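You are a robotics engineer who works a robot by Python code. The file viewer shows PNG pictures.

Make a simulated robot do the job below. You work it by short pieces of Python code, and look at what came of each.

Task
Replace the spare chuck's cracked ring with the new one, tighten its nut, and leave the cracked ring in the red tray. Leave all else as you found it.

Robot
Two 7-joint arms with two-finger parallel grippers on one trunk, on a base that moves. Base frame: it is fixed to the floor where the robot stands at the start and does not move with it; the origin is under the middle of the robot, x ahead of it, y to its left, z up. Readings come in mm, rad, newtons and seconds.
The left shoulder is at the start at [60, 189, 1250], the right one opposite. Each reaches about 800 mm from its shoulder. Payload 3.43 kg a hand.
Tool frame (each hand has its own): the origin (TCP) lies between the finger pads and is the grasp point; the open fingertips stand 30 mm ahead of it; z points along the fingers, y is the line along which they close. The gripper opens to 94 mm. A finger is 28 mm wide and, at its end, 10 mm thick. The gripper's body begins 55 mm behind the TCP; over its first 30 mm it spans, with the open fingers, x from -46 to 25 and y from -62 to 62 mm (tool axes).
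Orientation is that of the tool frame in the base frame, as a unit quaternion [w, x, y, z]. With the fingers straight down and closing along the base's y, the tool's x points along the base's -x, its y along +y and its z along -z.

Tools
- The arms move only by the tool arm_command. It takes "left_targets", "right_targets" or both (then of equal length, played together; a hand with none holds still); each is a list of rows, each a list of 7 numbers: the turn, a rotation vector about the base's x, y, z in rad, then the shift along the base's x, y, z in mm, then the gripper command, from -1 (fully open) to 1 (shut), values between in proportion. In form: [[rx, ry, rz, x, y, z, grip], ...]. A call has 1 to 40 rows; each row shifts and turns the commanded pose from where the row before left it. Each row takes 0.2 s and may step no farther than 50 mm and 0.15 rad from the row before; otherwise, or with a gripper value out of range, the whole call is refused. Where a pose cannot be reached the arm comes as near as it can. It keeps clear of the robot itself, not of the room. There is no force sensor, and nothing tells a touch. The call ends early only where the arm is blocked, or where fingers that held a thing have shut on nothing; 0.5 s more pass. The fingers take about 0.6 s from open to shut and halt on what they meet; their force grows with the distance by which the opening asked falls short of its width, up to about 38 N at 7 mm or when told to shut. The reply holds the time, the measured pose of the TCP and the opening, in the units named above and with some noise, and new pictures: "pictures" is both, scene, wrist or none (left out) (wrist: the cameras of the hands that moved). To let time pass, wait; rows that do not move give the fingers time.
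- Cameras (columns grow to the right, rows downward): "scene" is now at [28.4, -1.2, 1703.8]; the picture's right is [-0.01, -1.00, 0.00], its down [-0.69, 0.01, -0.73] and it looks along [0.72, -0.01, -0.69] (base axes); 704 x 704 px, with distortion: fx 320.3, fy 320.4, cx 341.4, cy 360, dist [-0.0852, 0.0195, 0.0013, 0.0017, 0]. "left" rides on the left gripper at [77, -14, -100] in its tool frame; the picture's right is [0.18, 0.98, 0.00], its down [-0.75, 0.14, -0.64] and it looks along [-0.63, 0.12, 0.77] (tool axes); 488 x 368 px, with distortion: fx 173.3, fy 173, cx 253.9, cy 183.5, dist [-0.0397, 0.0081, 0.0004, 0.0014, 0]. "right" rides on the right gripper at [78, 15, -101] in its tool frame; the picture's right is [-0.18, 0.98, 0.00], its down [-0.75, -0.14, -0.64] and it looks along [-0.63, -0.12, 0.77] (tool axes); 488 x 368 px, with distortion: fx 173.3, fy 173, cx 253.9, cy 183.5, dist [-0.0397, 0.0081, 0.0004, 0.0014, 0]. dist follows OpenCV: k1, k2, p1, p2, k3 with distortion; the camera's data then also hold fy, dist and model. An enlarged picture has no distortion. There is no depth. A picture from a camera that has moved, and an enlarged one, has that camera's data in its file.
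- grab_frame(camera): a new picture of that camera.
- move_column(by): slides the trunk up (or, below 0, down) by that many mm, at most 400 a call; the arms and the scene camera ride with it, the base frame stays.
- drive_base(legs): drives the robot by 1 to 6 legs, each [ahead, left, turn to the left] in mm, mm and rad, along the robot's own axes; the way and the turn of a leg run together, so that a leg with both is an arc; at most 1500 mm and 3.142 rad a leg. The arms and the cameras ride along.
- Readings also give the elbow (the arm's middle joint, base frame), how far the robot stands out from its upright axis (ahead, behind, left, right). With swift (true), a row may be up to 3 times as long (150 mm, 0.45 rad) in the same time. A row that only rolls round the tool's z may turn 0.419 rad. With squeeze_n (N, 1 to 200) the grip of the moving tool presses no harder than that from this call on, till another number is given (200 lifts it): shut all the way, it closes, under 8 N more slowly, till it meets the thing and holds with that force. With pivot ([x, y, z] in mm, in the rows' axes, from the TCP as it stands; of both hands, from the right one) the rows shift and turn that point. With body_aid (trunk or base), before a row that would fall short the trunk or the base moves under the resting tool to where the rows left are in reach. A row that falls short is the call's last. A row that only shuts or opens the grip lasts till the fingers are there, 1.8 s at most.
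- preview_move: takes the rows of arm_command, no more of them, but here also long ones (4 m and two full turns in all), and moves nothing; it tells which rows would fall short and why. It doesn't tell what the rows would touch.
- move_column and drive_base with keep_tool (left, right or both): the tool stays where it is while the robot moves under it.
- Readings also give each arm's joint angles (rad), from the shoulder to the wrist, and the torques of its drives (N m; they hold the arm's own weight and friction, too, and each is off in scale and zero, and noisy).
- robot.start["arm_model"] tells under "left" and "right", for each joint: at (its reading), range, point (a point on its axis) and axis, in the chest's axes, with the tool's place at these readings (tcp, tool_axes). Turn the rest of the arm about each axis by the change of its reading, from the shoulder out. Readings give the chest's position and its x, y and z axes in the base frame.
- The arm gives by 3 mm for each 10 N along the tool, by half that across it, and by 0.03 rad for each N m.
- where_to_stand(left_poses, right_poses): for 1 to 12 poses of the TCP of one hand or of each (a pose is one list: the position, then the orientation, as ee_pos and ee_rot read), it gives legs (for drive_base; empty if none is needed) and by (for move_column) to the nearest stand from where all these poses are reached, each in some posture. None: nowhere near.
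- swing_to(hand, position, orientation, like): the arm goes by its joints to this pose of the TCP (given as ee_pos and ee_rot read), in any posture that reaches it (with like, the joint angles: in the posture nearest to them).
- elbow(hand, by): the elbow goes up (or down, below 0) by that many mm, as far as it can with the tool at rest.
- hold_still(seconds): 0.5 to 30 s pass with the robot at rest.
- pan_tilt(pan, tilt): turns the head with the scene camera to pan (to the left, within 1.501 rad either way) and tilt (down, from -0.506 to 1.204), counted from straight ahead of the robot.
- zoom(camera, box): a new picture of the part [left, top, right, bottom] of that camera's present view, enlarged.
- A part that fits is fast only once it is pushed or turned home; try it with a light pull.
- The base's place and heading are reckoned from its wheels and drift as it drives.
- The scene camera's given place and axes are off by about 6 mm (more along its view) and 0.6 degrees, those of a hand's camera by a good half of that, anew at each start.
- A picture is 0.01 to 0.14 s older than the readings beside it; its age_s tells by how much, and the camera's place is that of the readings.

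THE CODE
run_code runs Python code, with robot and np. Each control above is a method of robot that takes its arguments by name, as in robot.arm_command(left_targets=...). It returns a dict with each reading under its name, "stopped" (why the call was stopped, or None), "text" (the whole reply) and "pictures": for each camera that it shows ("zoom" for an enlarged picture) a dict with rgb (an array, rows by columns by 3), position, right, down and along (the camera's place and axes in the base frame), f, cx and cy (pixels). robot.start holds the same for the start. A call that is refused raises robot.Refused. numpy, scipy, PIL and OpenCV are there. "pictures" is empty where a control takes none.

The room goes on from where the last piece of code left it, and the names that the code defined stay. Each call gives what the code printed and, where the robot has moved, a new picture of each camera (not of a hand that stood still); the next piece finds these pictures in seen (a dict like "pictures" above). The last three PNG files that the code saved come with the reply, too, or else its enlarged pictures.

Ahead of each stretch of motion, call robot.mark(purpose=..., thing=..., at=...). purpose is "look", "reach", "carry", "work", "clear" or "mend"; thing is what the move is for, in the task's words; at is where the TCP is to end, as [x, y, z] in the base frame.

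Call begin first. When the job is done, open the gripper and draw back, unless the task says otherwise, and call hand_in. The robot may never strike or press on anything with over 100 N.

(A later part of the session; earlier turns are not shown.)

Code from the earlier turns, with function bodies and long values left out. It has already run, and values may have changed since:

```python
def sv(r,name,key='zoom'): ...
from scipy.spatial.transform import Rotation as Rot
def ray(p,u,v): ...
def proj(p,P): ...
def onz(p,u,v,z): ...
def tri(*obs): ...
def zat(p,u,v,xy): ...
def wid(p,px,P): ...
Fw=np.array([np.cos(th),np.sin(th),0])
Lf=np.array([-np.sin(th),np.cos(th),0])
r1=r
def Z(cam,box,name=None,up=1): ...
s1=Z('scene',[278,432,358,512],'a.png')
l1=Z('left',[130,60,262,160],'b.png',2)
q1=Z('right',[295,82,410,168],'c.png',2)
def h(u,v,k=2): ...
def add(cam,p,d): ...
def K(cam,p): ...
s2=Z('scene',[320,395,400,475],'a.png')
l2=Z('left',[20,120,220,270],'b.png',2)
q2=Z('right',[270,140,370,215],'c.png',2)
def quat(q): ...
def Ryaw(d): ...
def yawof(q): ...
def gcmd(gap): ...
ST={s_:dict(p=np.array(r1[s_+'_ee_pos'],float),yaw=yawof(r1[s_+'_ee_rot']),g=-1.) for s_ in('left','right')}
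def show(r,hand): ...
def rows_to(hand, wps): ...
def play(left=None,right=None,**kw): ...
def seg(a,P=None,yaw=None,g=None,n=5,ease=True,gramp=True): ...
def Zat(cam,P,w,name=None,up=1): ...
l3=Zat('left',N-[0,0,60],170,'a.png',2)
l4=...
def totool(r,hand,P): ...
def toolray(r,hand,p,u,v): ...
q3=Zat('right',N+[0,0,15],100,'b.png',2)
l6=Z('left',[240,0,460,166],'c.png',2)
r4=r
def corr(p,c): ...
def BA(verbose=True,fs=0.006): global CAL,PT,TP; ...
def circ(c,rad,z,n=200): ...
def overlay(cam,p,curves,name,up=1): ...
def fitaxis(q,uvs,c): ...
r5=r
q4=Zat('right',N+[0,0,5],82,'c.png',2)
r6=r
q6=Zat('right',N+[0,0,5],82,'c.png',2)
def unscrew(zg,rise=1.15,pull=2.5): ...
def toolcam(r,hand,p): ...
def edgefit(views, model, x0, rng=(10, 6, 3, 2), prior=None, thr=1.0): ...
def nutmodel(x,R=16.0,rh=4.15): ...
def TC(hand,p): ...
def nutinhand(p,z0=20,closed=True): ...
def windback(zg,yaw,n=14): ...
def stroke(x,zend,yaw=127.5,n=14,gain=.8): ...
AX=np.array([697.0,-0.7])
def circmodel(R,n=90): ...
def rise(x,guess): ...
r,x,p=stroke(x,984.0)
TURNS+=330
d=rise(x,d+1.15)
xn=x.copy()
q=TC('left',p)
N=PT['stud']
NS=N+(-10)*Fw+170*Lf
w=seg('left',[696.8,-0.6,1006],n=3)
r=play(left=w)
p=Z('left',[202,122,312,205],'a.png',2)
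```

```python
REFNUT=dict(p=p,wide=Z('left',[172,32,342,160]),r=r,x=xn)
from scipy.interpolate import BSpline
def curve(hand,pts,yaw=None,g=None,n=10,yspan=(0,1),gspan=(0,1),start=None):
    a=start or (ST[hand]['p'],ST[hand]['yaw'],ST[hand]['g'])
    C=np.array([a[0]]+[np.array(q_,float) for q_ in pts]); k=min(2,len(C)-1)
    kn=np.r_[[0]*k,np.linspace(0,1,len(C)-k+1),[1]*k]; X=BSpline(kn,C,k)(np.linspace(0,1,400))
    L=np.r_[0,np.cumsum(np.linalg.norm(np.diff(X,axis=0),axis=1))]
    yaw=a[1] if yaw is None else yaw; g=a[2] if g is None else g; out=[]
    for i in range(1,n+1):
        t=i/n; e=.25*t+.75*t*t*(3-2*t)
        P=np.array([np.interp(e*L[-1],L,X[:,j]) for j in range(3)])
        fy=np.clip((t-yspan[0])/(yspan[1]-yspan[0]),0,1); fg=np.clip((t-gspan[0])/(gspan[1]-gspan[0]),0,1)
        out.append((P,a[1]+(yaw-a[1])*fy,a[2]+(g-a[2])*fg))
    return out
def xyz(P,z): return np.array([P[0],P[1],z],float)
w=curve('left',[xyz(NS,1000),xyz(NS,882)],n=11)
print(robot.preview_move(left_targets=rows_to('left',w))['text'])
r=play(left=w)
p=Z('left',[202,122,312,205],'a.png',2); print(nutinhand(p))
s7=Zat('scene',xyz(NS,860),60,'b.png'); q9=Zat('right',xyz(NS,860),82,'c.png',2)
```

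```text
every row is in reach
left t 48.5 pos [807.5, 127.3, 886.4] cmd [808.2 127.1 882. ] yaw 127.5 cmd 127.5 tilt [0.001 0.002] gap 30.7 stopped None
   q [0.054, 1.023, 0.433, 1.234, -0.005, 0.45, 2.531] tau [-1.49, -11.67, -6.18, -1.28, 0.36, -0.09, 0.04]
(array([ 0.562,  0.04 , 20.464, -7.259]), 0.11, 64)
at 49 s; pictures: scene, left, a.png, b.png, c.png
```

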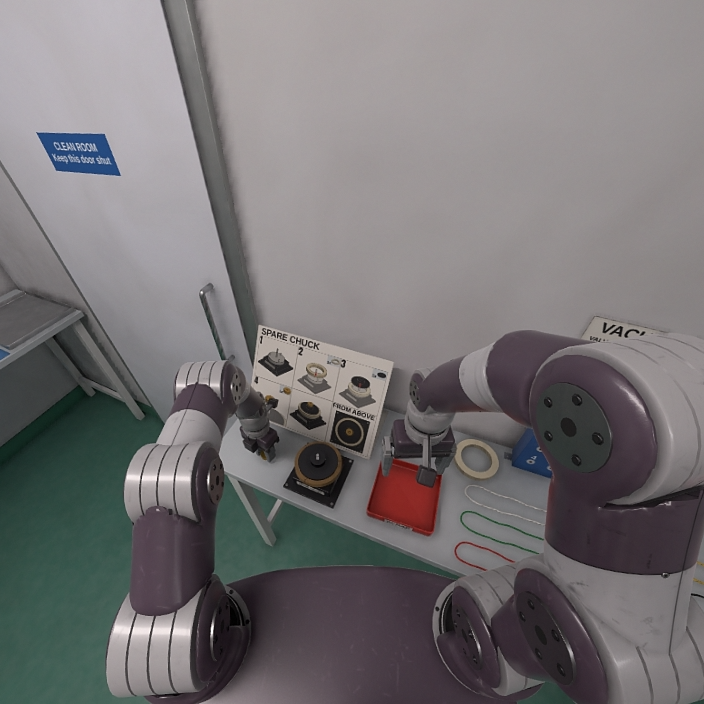

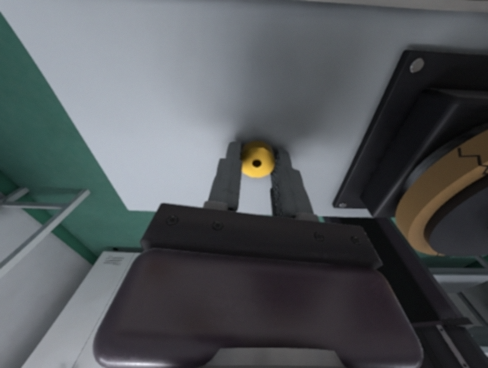

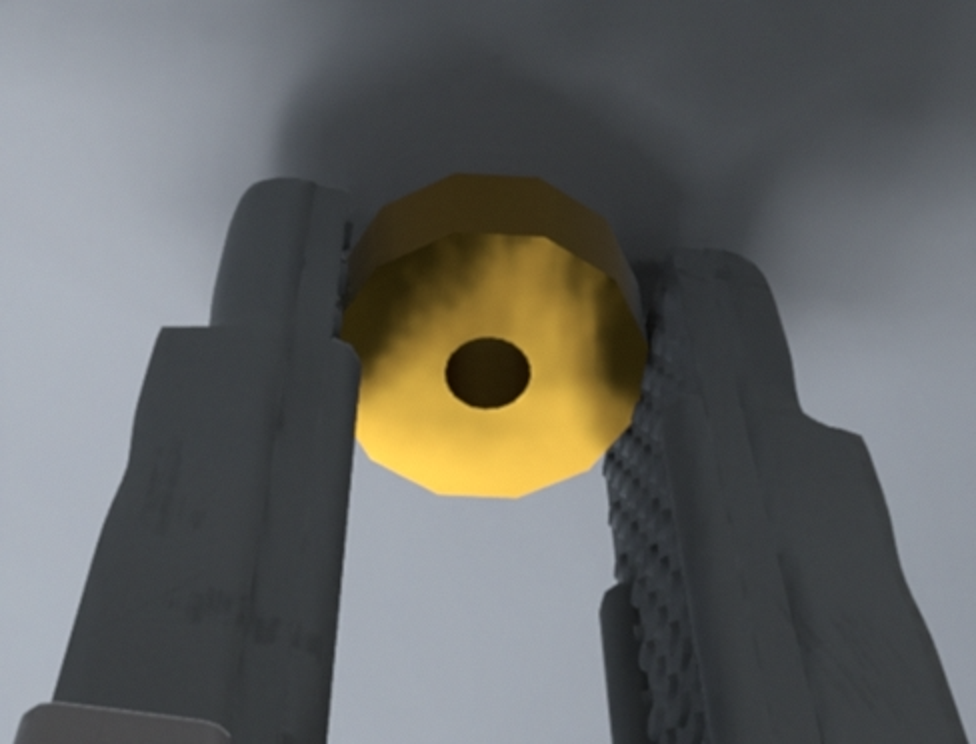

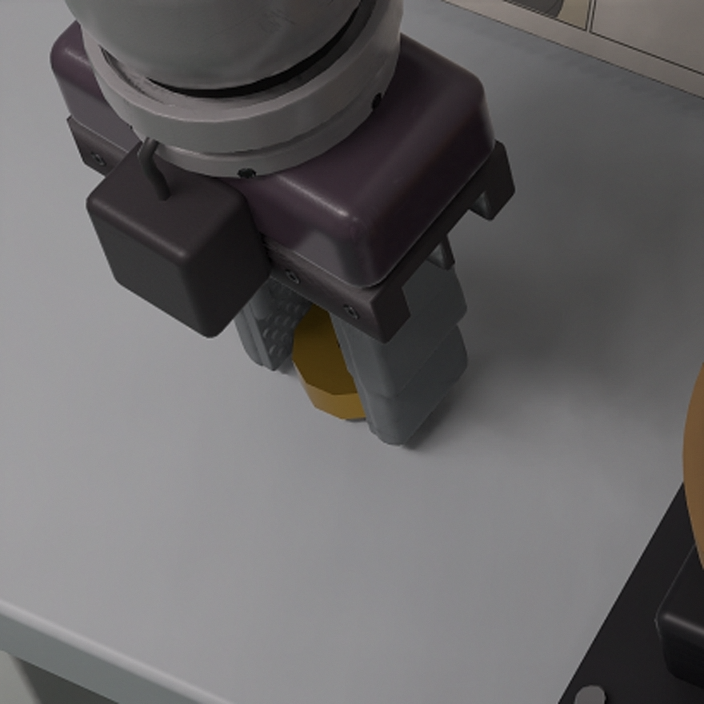

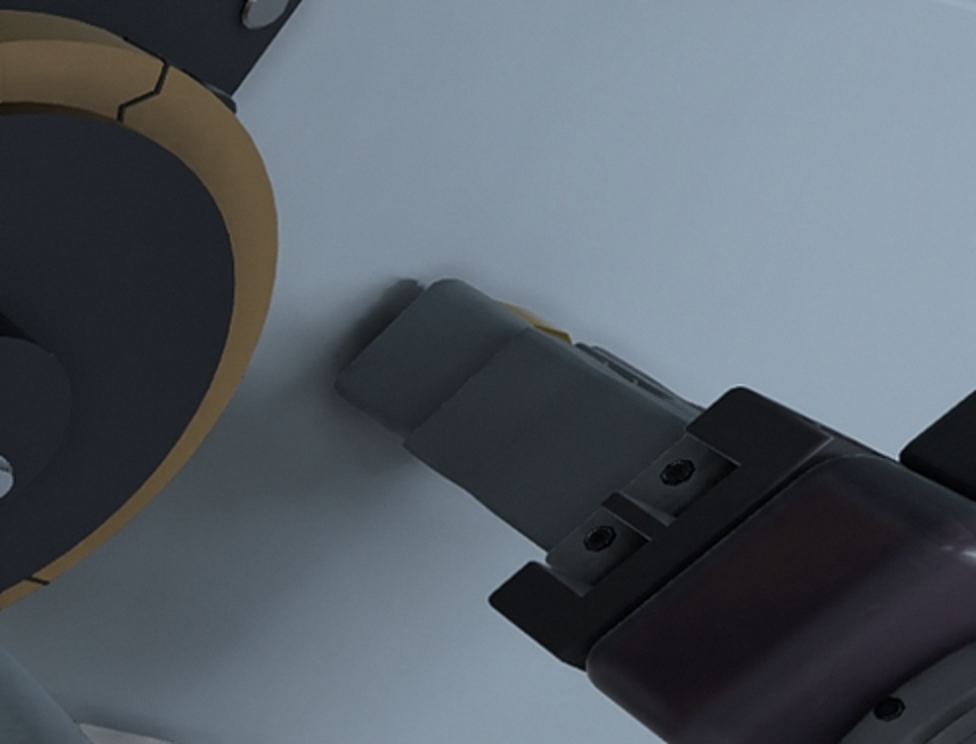

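```python
NUTDOWN=r
robot.mark(purpose='clear',thing="spare chuck's nut",at=[float(NS[0]),float(NS[1]),886.])
w=seg('left',xyz(NS,885),None,gcmd(46),n=2,gramp=False)
r=play(left=w)
p=Z('left',[202,122,312,205]); xx=nutinhand(p,closed=False); print(xx)
NUTW=np.array(r['left_ee_pos'])+quat(r['left_ee_rot']).apply(xx[0][:3]); print('nut top world',NUTW)
robot.mark(purpose='reach',thing="spare chuck's clamp plate",at=[697.,-1.,961.])
w=curve('left',[xyz(NS,1012),[697.3,-1,1012],[697.3,-1,961]],g=gcmd(58),n=13,gspan=(0,.5))
print([ (round(np.linalg.norm(x_[0][:2]-N[:2])),round(x_[0][2])) for x_ in w])
r=play(left=w)
p=Z('left',[172,82,342,210],'a.png',2)
s7=Zat('scene',xyz(N,940),60,'b.png'); q9=Zat('right',xyz(N,940),82,'c.png',2)
```

```text
left t 49.4 pos [806.8, 127.9, 885.1] cmd [808.2 127.1 885. ] yaw 127.5 cmd 127.5 tilt [-0.001  0.003] gap 45.7 stopped None
   q [0.054, 1.014, 0.436, 1.243, -0.003, 0.447, 2.529] tau [-0.35, -15.46, -8.64, -2.25, 0.0, 0.06, 0.04]
(array([ 1.331, -0.641, 20.189, -6.984]), 0.02, 96)
nut top world [808.101 127.289 864.908]
[(170, 894), (169, 910), (167, 930), (161, 954), (150, 979), (129, 1000), (101, 1011), (72, 1012), (44, 1008), (22, 999), (7, 984), (2, 970), (1, 961)]
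left t 52.3 pos [693.6, -0.5, 961.9] cmd [697.3  -1.  961. ] yaw 127.5 cmd 127.5 tilt [-0.003  0.004] gap 56.2 stopped None
   q [-0.335, 0.705, 0.501, 1.503, -0.003, 0.436, 2.92] tau [-0.82, -14.11, -7.9, -1.85, 0.07, -0.09, 0.04]
at 52 s; pictures: scene, left, a.png, b.png, c.png
```

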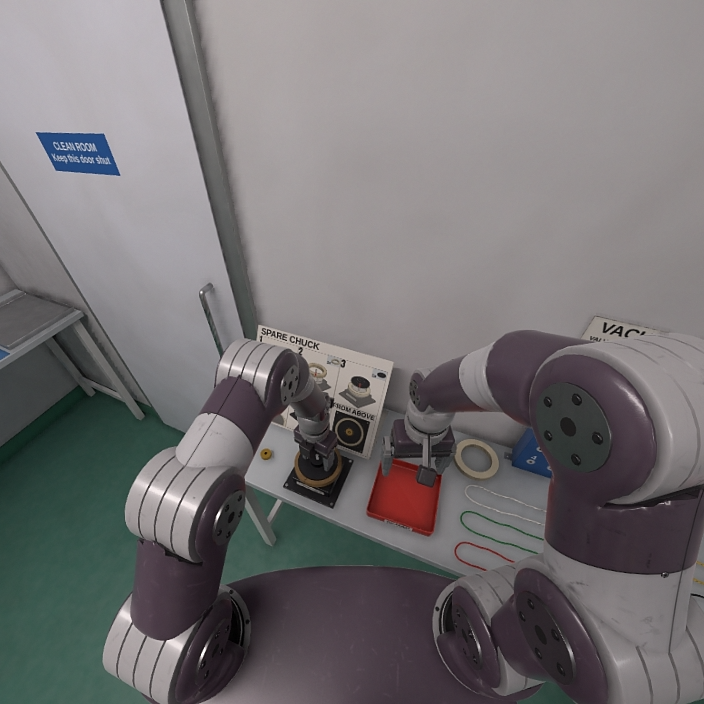

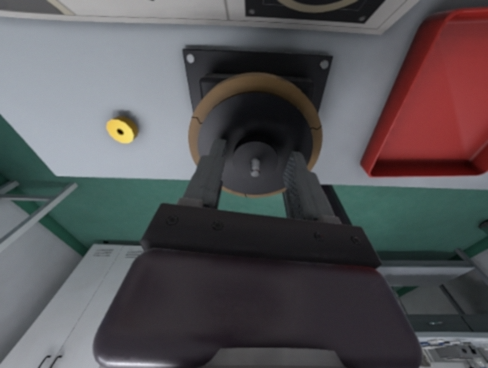

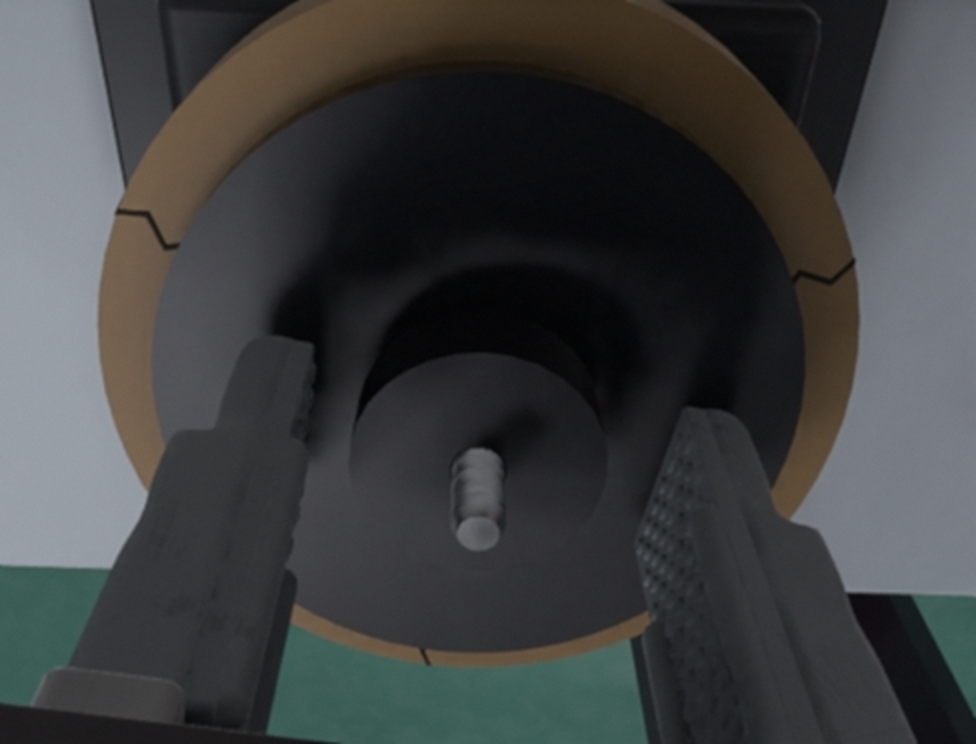

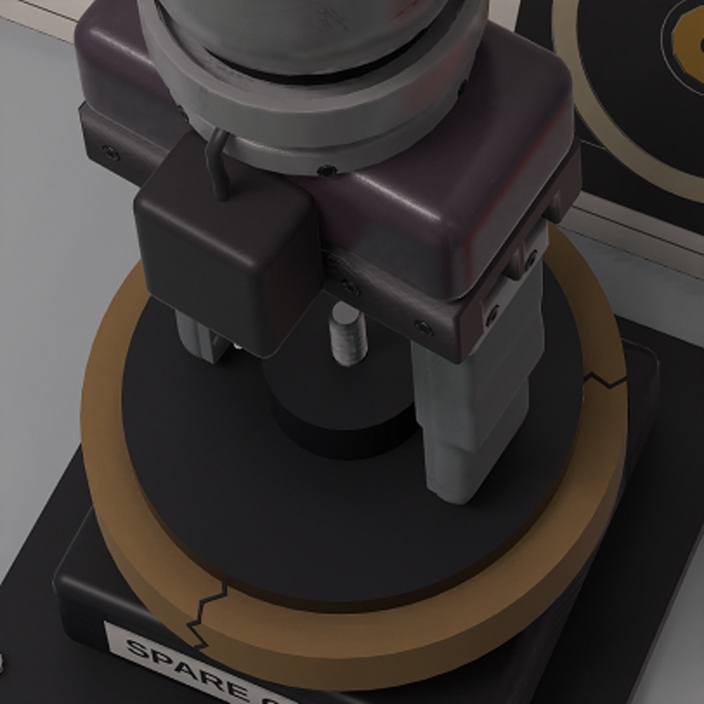

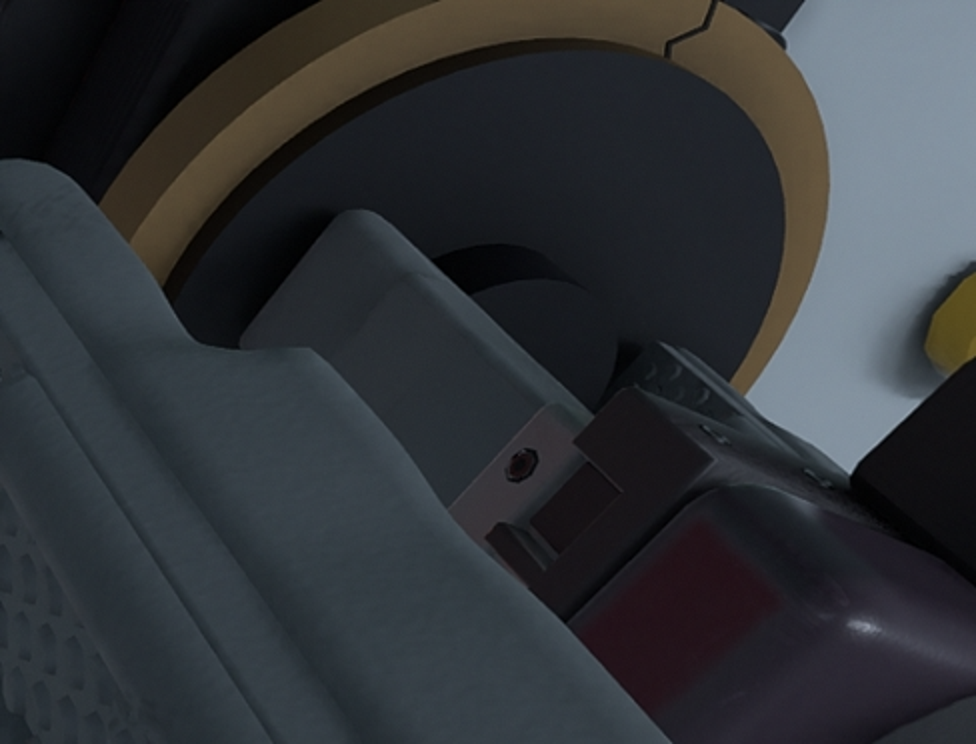

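```python
q=TC('left',p)
xb,m,n=edgefit([(q,lambda P,uv:P[:,0]>-5)],circmodel(20.),[2,-1,19],rng=(6,4,2),thr=.6); print('boss',xb,m,n)
xp,m,n=edgefit([(q,lambda P,uv:(P[:,0]>-15)|(abs(P[:,1])<20))],circmodel(54.),[2,-1,35],rng=(7,4,2)); print('plate',xp,m,n)
print('stud',onz(q,*h(479,533),xb[2]-12))
d=Ryaw(127.5).apply([xb[0]-.3,xb[1],0]); print(d)
robot.mark(purpose='carry',thing="spare chuck's clamp plate (lift off and hold aside)",at=[830.,165.,1010.])
w=seg('left',ST['left']['p']+d*.8,None,gcmd(48),n=1); w+=seg(w[-1],g=1.,n=1)
r=play(left=w)
def wides(cam): return [Z(cam,b) for b in ([152,22,362,180],[150,0,260,83],[255,0,365,83])]
REFP0=dict(r=r,p=wides('left'))
pg=np.array(r['left_ee_pos'])
r=play(left=seg('left',ST['left']['p']+[0,0,28],n=4))
REFP1=dict(r=r,p=wides('left'),s=Zat('scene',xyz(N,940),70,'b.png'),q=Zat('right',xyz(N,940),100,'c.png',2))
Z('left',[152,22,362,180],'a.png',2);
```

```text
boss [ 0.805 -1.661 21.108] 0.22864415661334442 52
plate [-0.811 -1.348 38.161] 0.32180578117569153 61
stud [-2.148 -0.878  9.108]
[1.626 0.611 0.   ]
left t 53.3 pos [696.0, -0.1, 961.4] cmd [698.6  -0.5 961. ] yaw 127.4 cmd 127.5 tilt [0.002 0.004] gap 38.9 stopped None
   q [-0.333, 0.703, 0.503, 1.503, -0.005, 0.431, 2.92] tau [-0.51, -14.17, -8.7, -2.24, -0.12, 0.06, 0.12]
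left t 54.5 pos [696.6, -0.5, 990.0] cmd [698.6  -0.5 989. ] yaw 127.5 cmd 127.5 tilt [0.002 0.004] gap 38.9 stopped None
   q [-0.333, 0.635, 0.483, 1.538, -0.007, 0.485, 2.922] tau [-0.06, -14.76, -9.17, -2.86, 0.01, 0.01, 0.03]
at 55 s; pictures: scene, left, b.png, c.png, a.png
```

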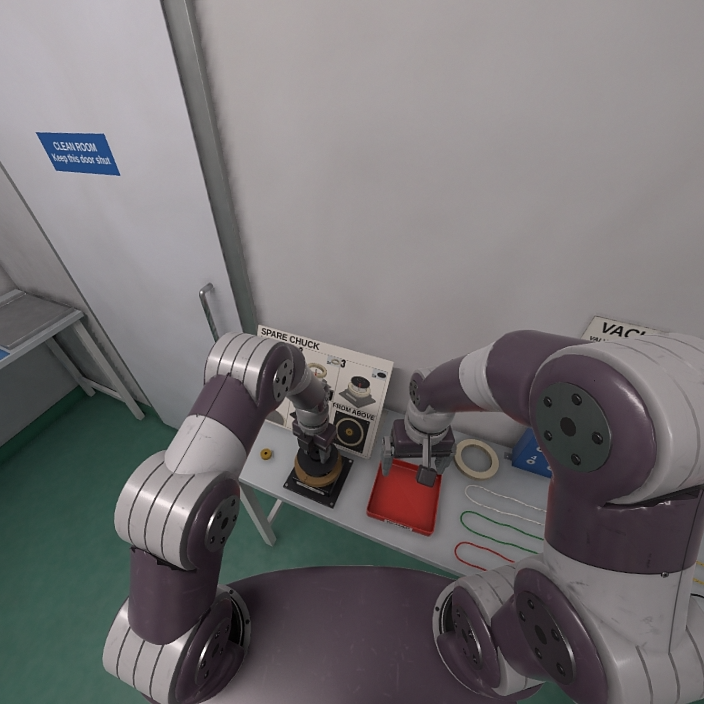

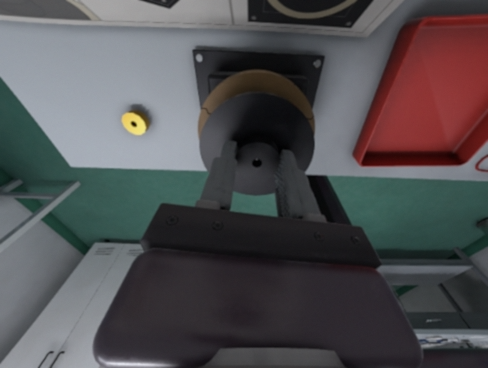

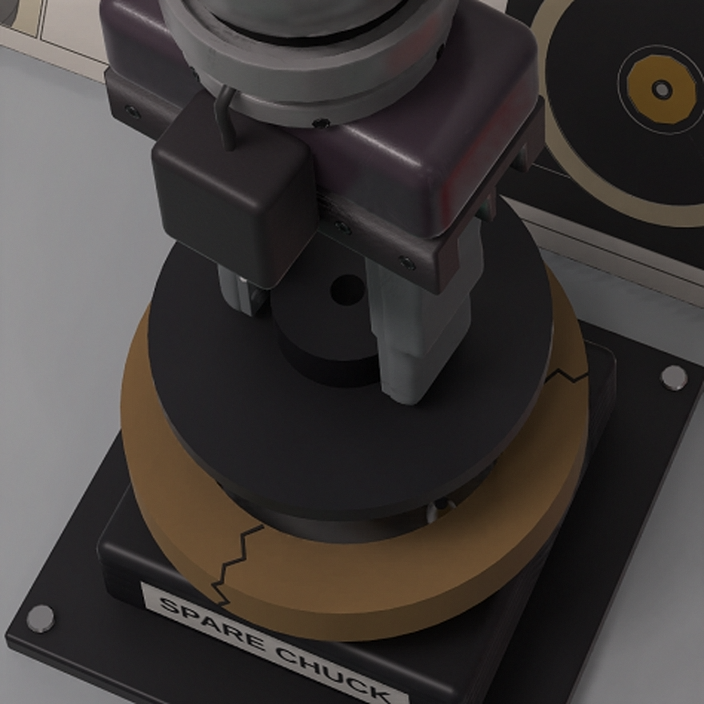

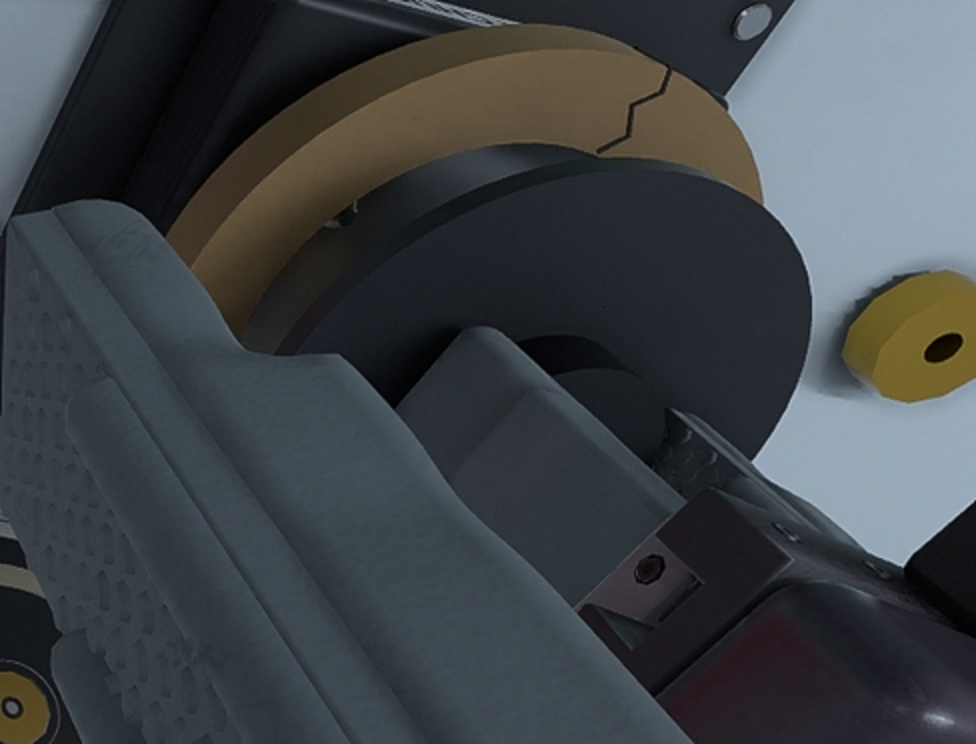

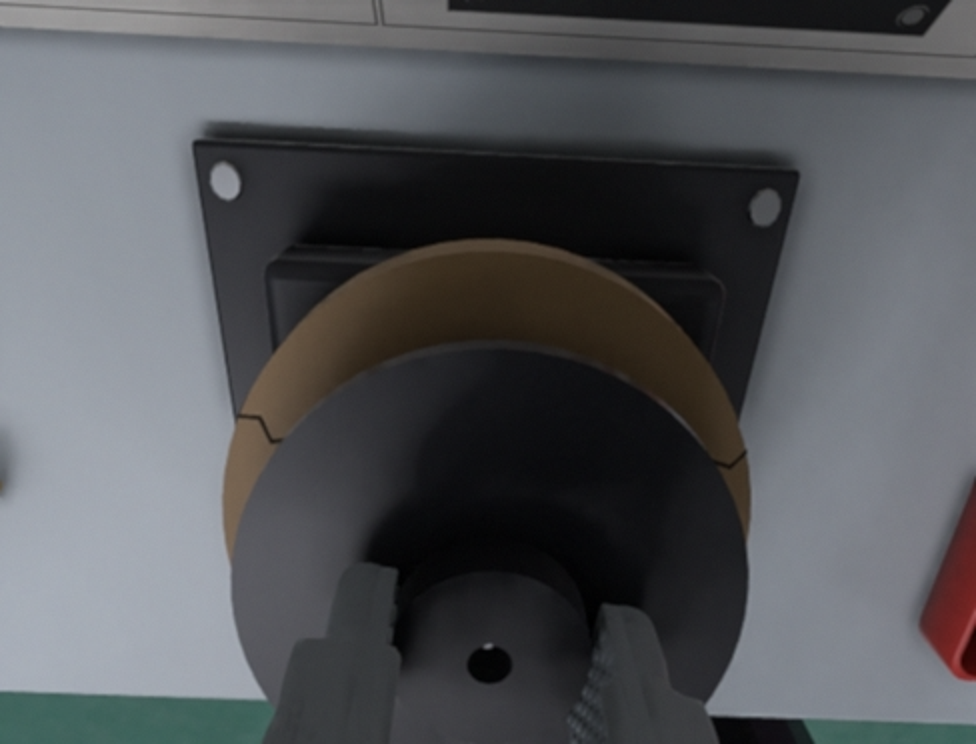

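```python
HP=N+(-15)*Fw+220*Lf
w=curve('left',[xyz(ST['left']['p'],1012),xyz(ST['left']['p'],1030),xyz(HP,1025)],n=11)
print([ (round(np.linalg.norm(x_[0][:2]-ST['left']['p'][:2]),1),round(x_[0][2])) for x_ in w])
w=seg('left',xyz(ST['left']['p'],1008),n=2,ease=False)
w+=curve('left',[xyz(ST['left']['p'],1030),xyz(HP,1025)],n=9,start=w[-1])
print(robot.preview_move(left_targets=rows_to('left',w))['text'])
r=play(left=w)
s8=Zat('scene',xyz(N,920),60,'a.png'); q10=Zat('right',xyz(N,920),100,'b.png',2); l11=Zat('left',xyz(N,920),140,'c.png',2)
```

```text
[(np.float64(0.0), 999), (np.float64(0.0), 1017), (np.float64(18.6), 1025), (np.float64(46.6), 1026), (np.float64(77.1), 1027), (np.float64(108.4), 1027), (np.float64(138.9), 1026), (np.float64(166.9), 1026), (np.float64(190.6), 1026), (np.float64(208.3), 1025), (np.float64(218.4), 1025)]
every row is in reach
left t 57.7 pos [838.0, 166.5, 1025.8] cmd [ 839.4  166.5 1025. ] yaw 127.4 cmd 127.5 tilt [0.002 0.004] gap 38.9 stopped None
   q [0.155, 0.731, 0.358, 1.339, -0.003, 0.71, 2.429] tau [-0.44, -16.03, -9.8, -3.44, -0.04, -0.02, 0.08]
at 58 s; pictures: scene, left, a.png, b.png, c.png
```

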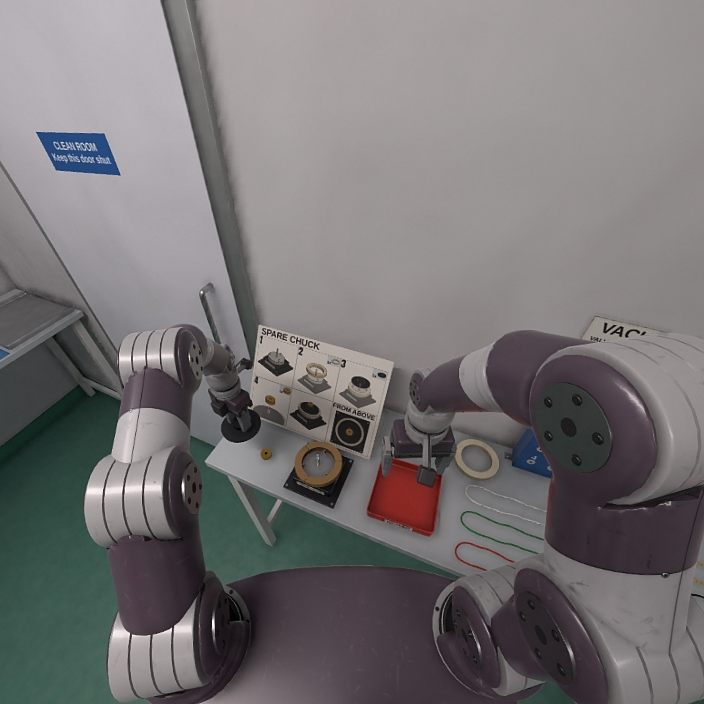

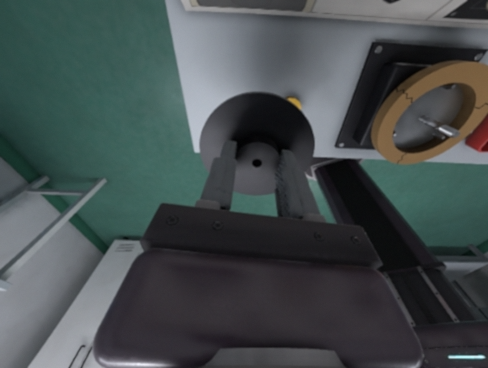

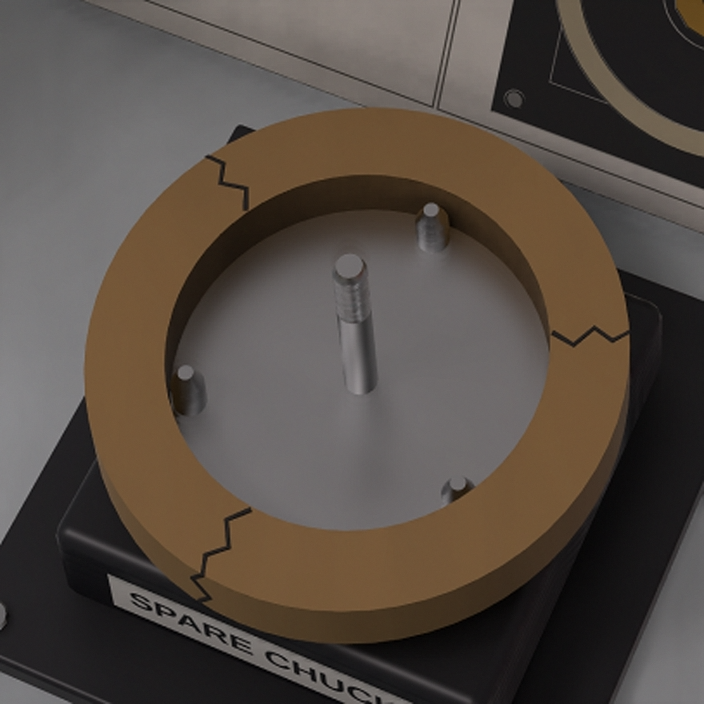

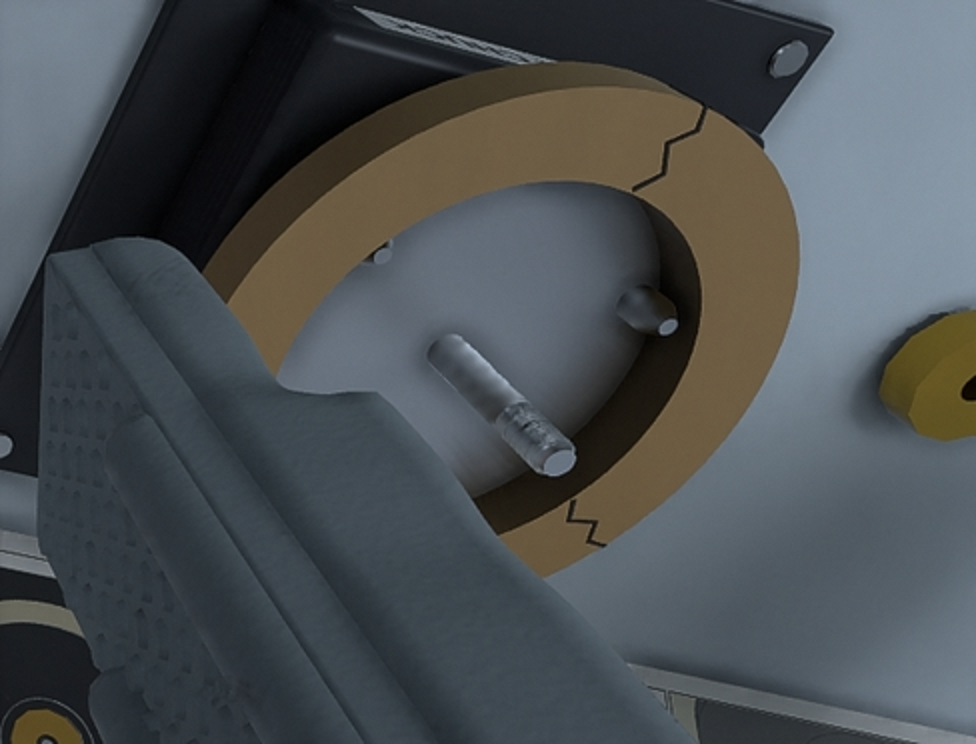

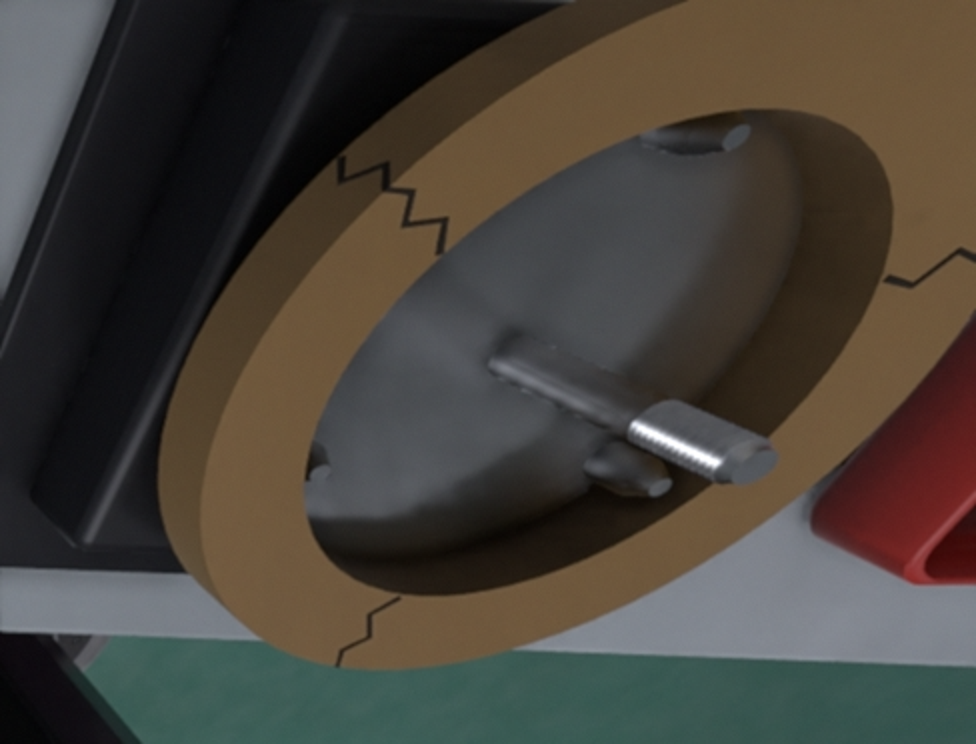

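```python
add('scene',s8,dict(stud=(349.5,265.5),pinB=(431,209),pinL=(185.5,371.5),pinR=(458.5,483),ck1=(251,510),ck2=(247,209),ck3=(552,333)))
add('right',q10,dict(stud=h(559,462),pinL=h(667,326),pinR=h(382,256),ck1=h(633,189),ck2=h(574,501)))
add('left',l11,dict(stud=h(755,465.5),pinB=h(737,137),pinR=h(659,487.5),pinL=h(320,472),ck1=h(400,598),ck2=h(441,253),ck3=h(885,279)))
s=BA(); N=PT['stud']
for k in ('pinB','pinL','pinR','ck1','ck2','ck3'):
    v=PT[k]-N; print(k,PT[k],np.hypot(*v[:2]).round(1),np.degrees(np.arctan2(v[1],v[0])).round(1))
def ringmodel(Ro=None,Ri=None,z=None,n=90):
    a=np.linspace(0,2*np.pi,n,endpoint=False); U=np.stack([np.cos(a),np.sin(a),0*a],1); T=np.stack([-np.sin(a),np.cos(a),0*a],1)
    def m(x):
        x=list(x); c=np.array([x.pop(0),x.pop(0),z if z is not None else x.pop(0)])
        ro=Ro or x.pop(0); ri=Ri or x.pop(0)
        P=np.r_[ro*U,ri*U]; P2=P+.2*np.r_[T,T]
        if x: Rr=Rot.from_rotvec([x[0],x[1],0]); P=Rr.apply(P); P2=Rr.apply(P2)
        return c+P,c+P2
    return m
zr=np.mean([PT[k][2] for k in('ck1','ck2','ck3')])
xo=edgefit([(K('scene',s8),None)],ringmodel(z=zr),[N[0],N[1],63,45],rng=(12,6,3)); print('old ring',zr,xo)
print('stud base',zat(K('scene',s8),361,379,N), 'stud top',onz(K('scene',s8),349.5,265.5,N[2]))
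s9=Z('scene',[447,428,507,488],'a.png'); s10=Z('scene',[358,450,452,544],'b.png'); q11=Z('right',[140,62,310,190],'c.png',2)
```

```text
cost 50.96787702133892 max px 0.9415270700649216 tip mm 0.685724489459162
scene [-8.048  2.671  4.736 -0.429  4.004  1.402  2.335] +- [2.507 2.26  2.202 1.682 2.051 3.655 4.455]
left [-3.616 -3.23   2.661 -1.129 -1.62  -8.553  0.375] +- [1.721 1.698 1.75  0.449 0.636 0.966 2.691]
right [-0.894 -8.391 -0.767 -0.53   0.288  3.141  5.009] +- [2.031 2.163 2.023 0.776 0.82  1.653 4.393]
chuck [697.219  -1.988 955.819 857.802  67.27   -0.773  13.575   0.799  -0.045] +- [0.231 0.197 0.768 0.941 0.184 0.002 0.197 0.191 0.664]
pinB [725.65  -29.817 917.197] 39.8 -44.4
pinL [707.2    36.732 916.614] 40.0 75.5
pinR [658.554 -12.774 916.783] 40.1 -164.4
ck1 [668.094  32.924 919.972] 45.5 129.8
ck2 [740.106  11.533 920.118] 45.0 17.5
ck3 [683.459 -44.906 920.151] 45.1 -107.8
old ring 920.0804629690443 (array([698.223,  -1.838,  62.963,  44.502]), 0.19421683336368917, 177)
stud base [697.285  -1.7   906.048] stud top [698.43   -2.036 955.819]
at 58 s; pictures: a.png, b.png, c.png
```

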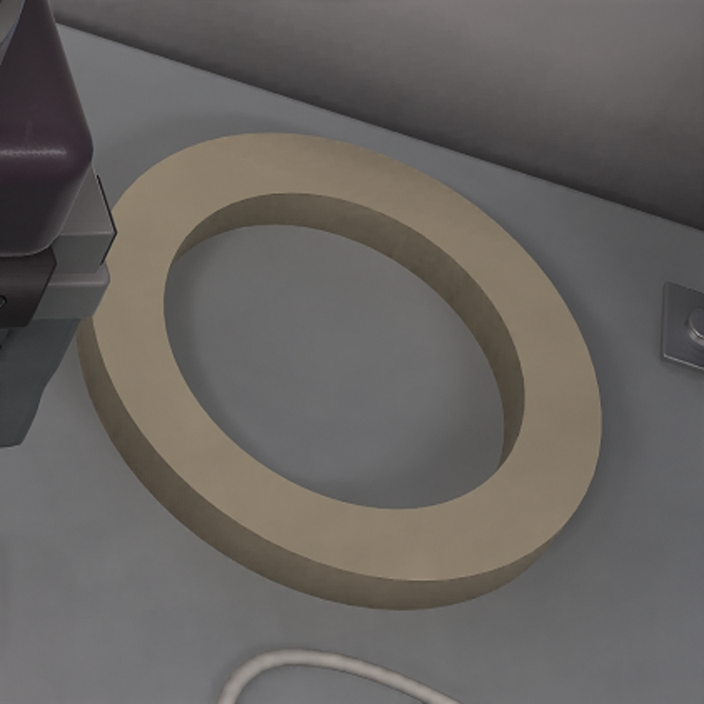

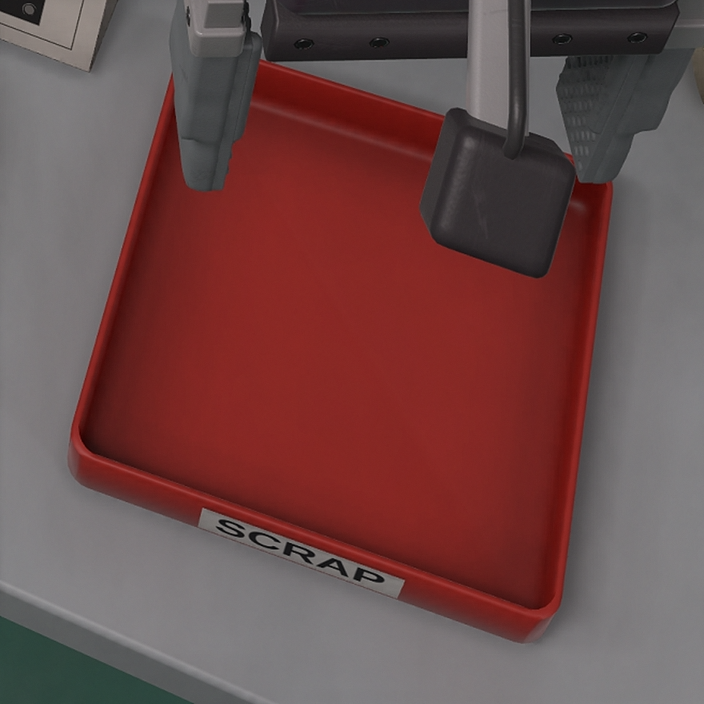

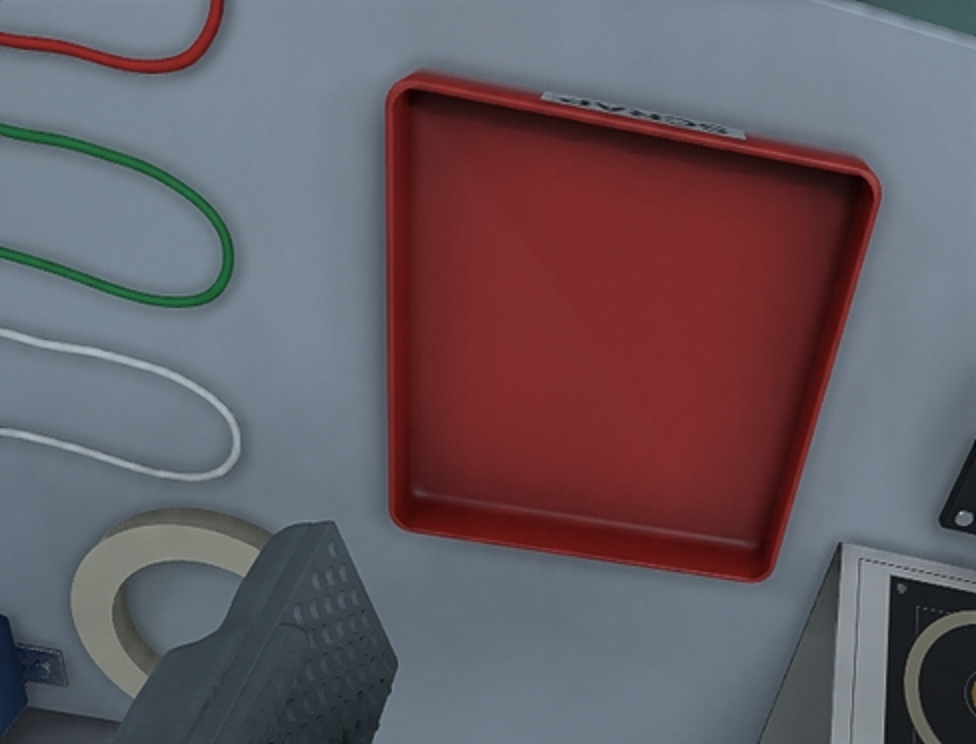

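```python
T=[tri((K('scene',s10),*a),(K('right',q11),*h(*b))) for a,b in [((76,444),(876,176)),((555,611),(393,84)),((610,175),(394,524))]]
print(T); TRAY=(T[0][0]+T[2][0])/2; print('tray',TRAY)
c=onz(K('scene',s9),343,350,868); print(c)
xr=edgefit([(K('scene',s9),None)],ringmodel(z=868),[c[0],c[1],63,44.5],rng=(12,6,3)); print('new ring',xr)
xr2=edgefit([(K('scene',s9),None),(K('right',q11),lambda P,uv:uv[:,0]*2<120+(700-uv[:,1]*2)*.75)],ringmodel(),[*xr[0][:2],868,63,44.5],rng=(6,3)); print('new ring',xr2)
NEW=xr2[0][:3]
qs=[toolcam(rd,'right',p) for rd,p in [(robot.start,robot.start['pictures']['right']),(r1,q1),(r4,q3),(r5,q4),(r6,q6),(r,q10)]]
for q in qs: print(q['position'],q['along'])
ST['right']['p']=np.array([509,-139.6,1151.]); ST['right']['yaw']=yawof(r['right_ee_rot'])
YR=-16.; uy=Ryaw(YR).apply([0,1,0]); G=N-52.7*uy
robot.mark(purpose='reach',thing='cracked ring',at=[float(G[0]),float(G[1]),938.])
w=curve('right',[xyz(G,1080),xyz(G,975)],yaw=YR,g=gcmd(37),n=10,gspan=(0,.7))
print(robot.preview_move(right_targets=rows_to('right',w))['text'])
r=play(right=w); r7=r
q12=Zat('right',xyz(N,920),220,'a.png',2); s11=Zat('scene',xyz(G,930),80,'b.png'); l12=Zat('left',xyz(N,920),140,'c.png',2)
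```

```text
[(array([544.04 , -77.788, 882.015]), [0.9, 0.9]), (array([ 437.633, -200.178,  887.234]), [0.9, 0.9]), (array([ 562.683, -311.394,  874.704]), [0.2, 0.2])]
tray [ 553.361 -194.591  878.359]
[ 565.452 -435.124  868.   ]
new ring (array([ 566.696, -435.762,   62.776,   44.366]), 0.2265592469610928, 175)
new ring (array([ 566.937, -436.231,  867.247,   62.841,   44.408]), 0.23957798236794056, 249)
[ 72.699  13.663 -99.632] [-0.631 -0.128  0.765]
[ 74.199  13.168 -99.269] [-0.628 -0.125  0.768]
[ 74.07   13.11  -99.269] [-0.628 -0.125  0.768]
[  74.926   13.109 -100.47 ] [-0.628 -0.126  0.768]
[ 75.066  13.481 -99.67 ] [-0.628 -0.127  0.768]
[ 74.257  13.035 -98.572] [-0.628 -0.127  0.768]
every row is in reach
right t 60.7 pos [683.7, -52.9, 977.2] cmd [682.7 -52.6 975. ] yaw -16.0 cmd -16.0 tilt [-0.001 -0.004] gap 37.0 stopped None
   q [-0.452, 0.744, 0.428, 1.443, -0.007, 0.524, 0.38] tau [-0.5, -15.26, -9.26, -2.84, 0.08, 0.01, -0.04]
at 61 s; pictures: scene, right, a.png, b.png, c.png
```

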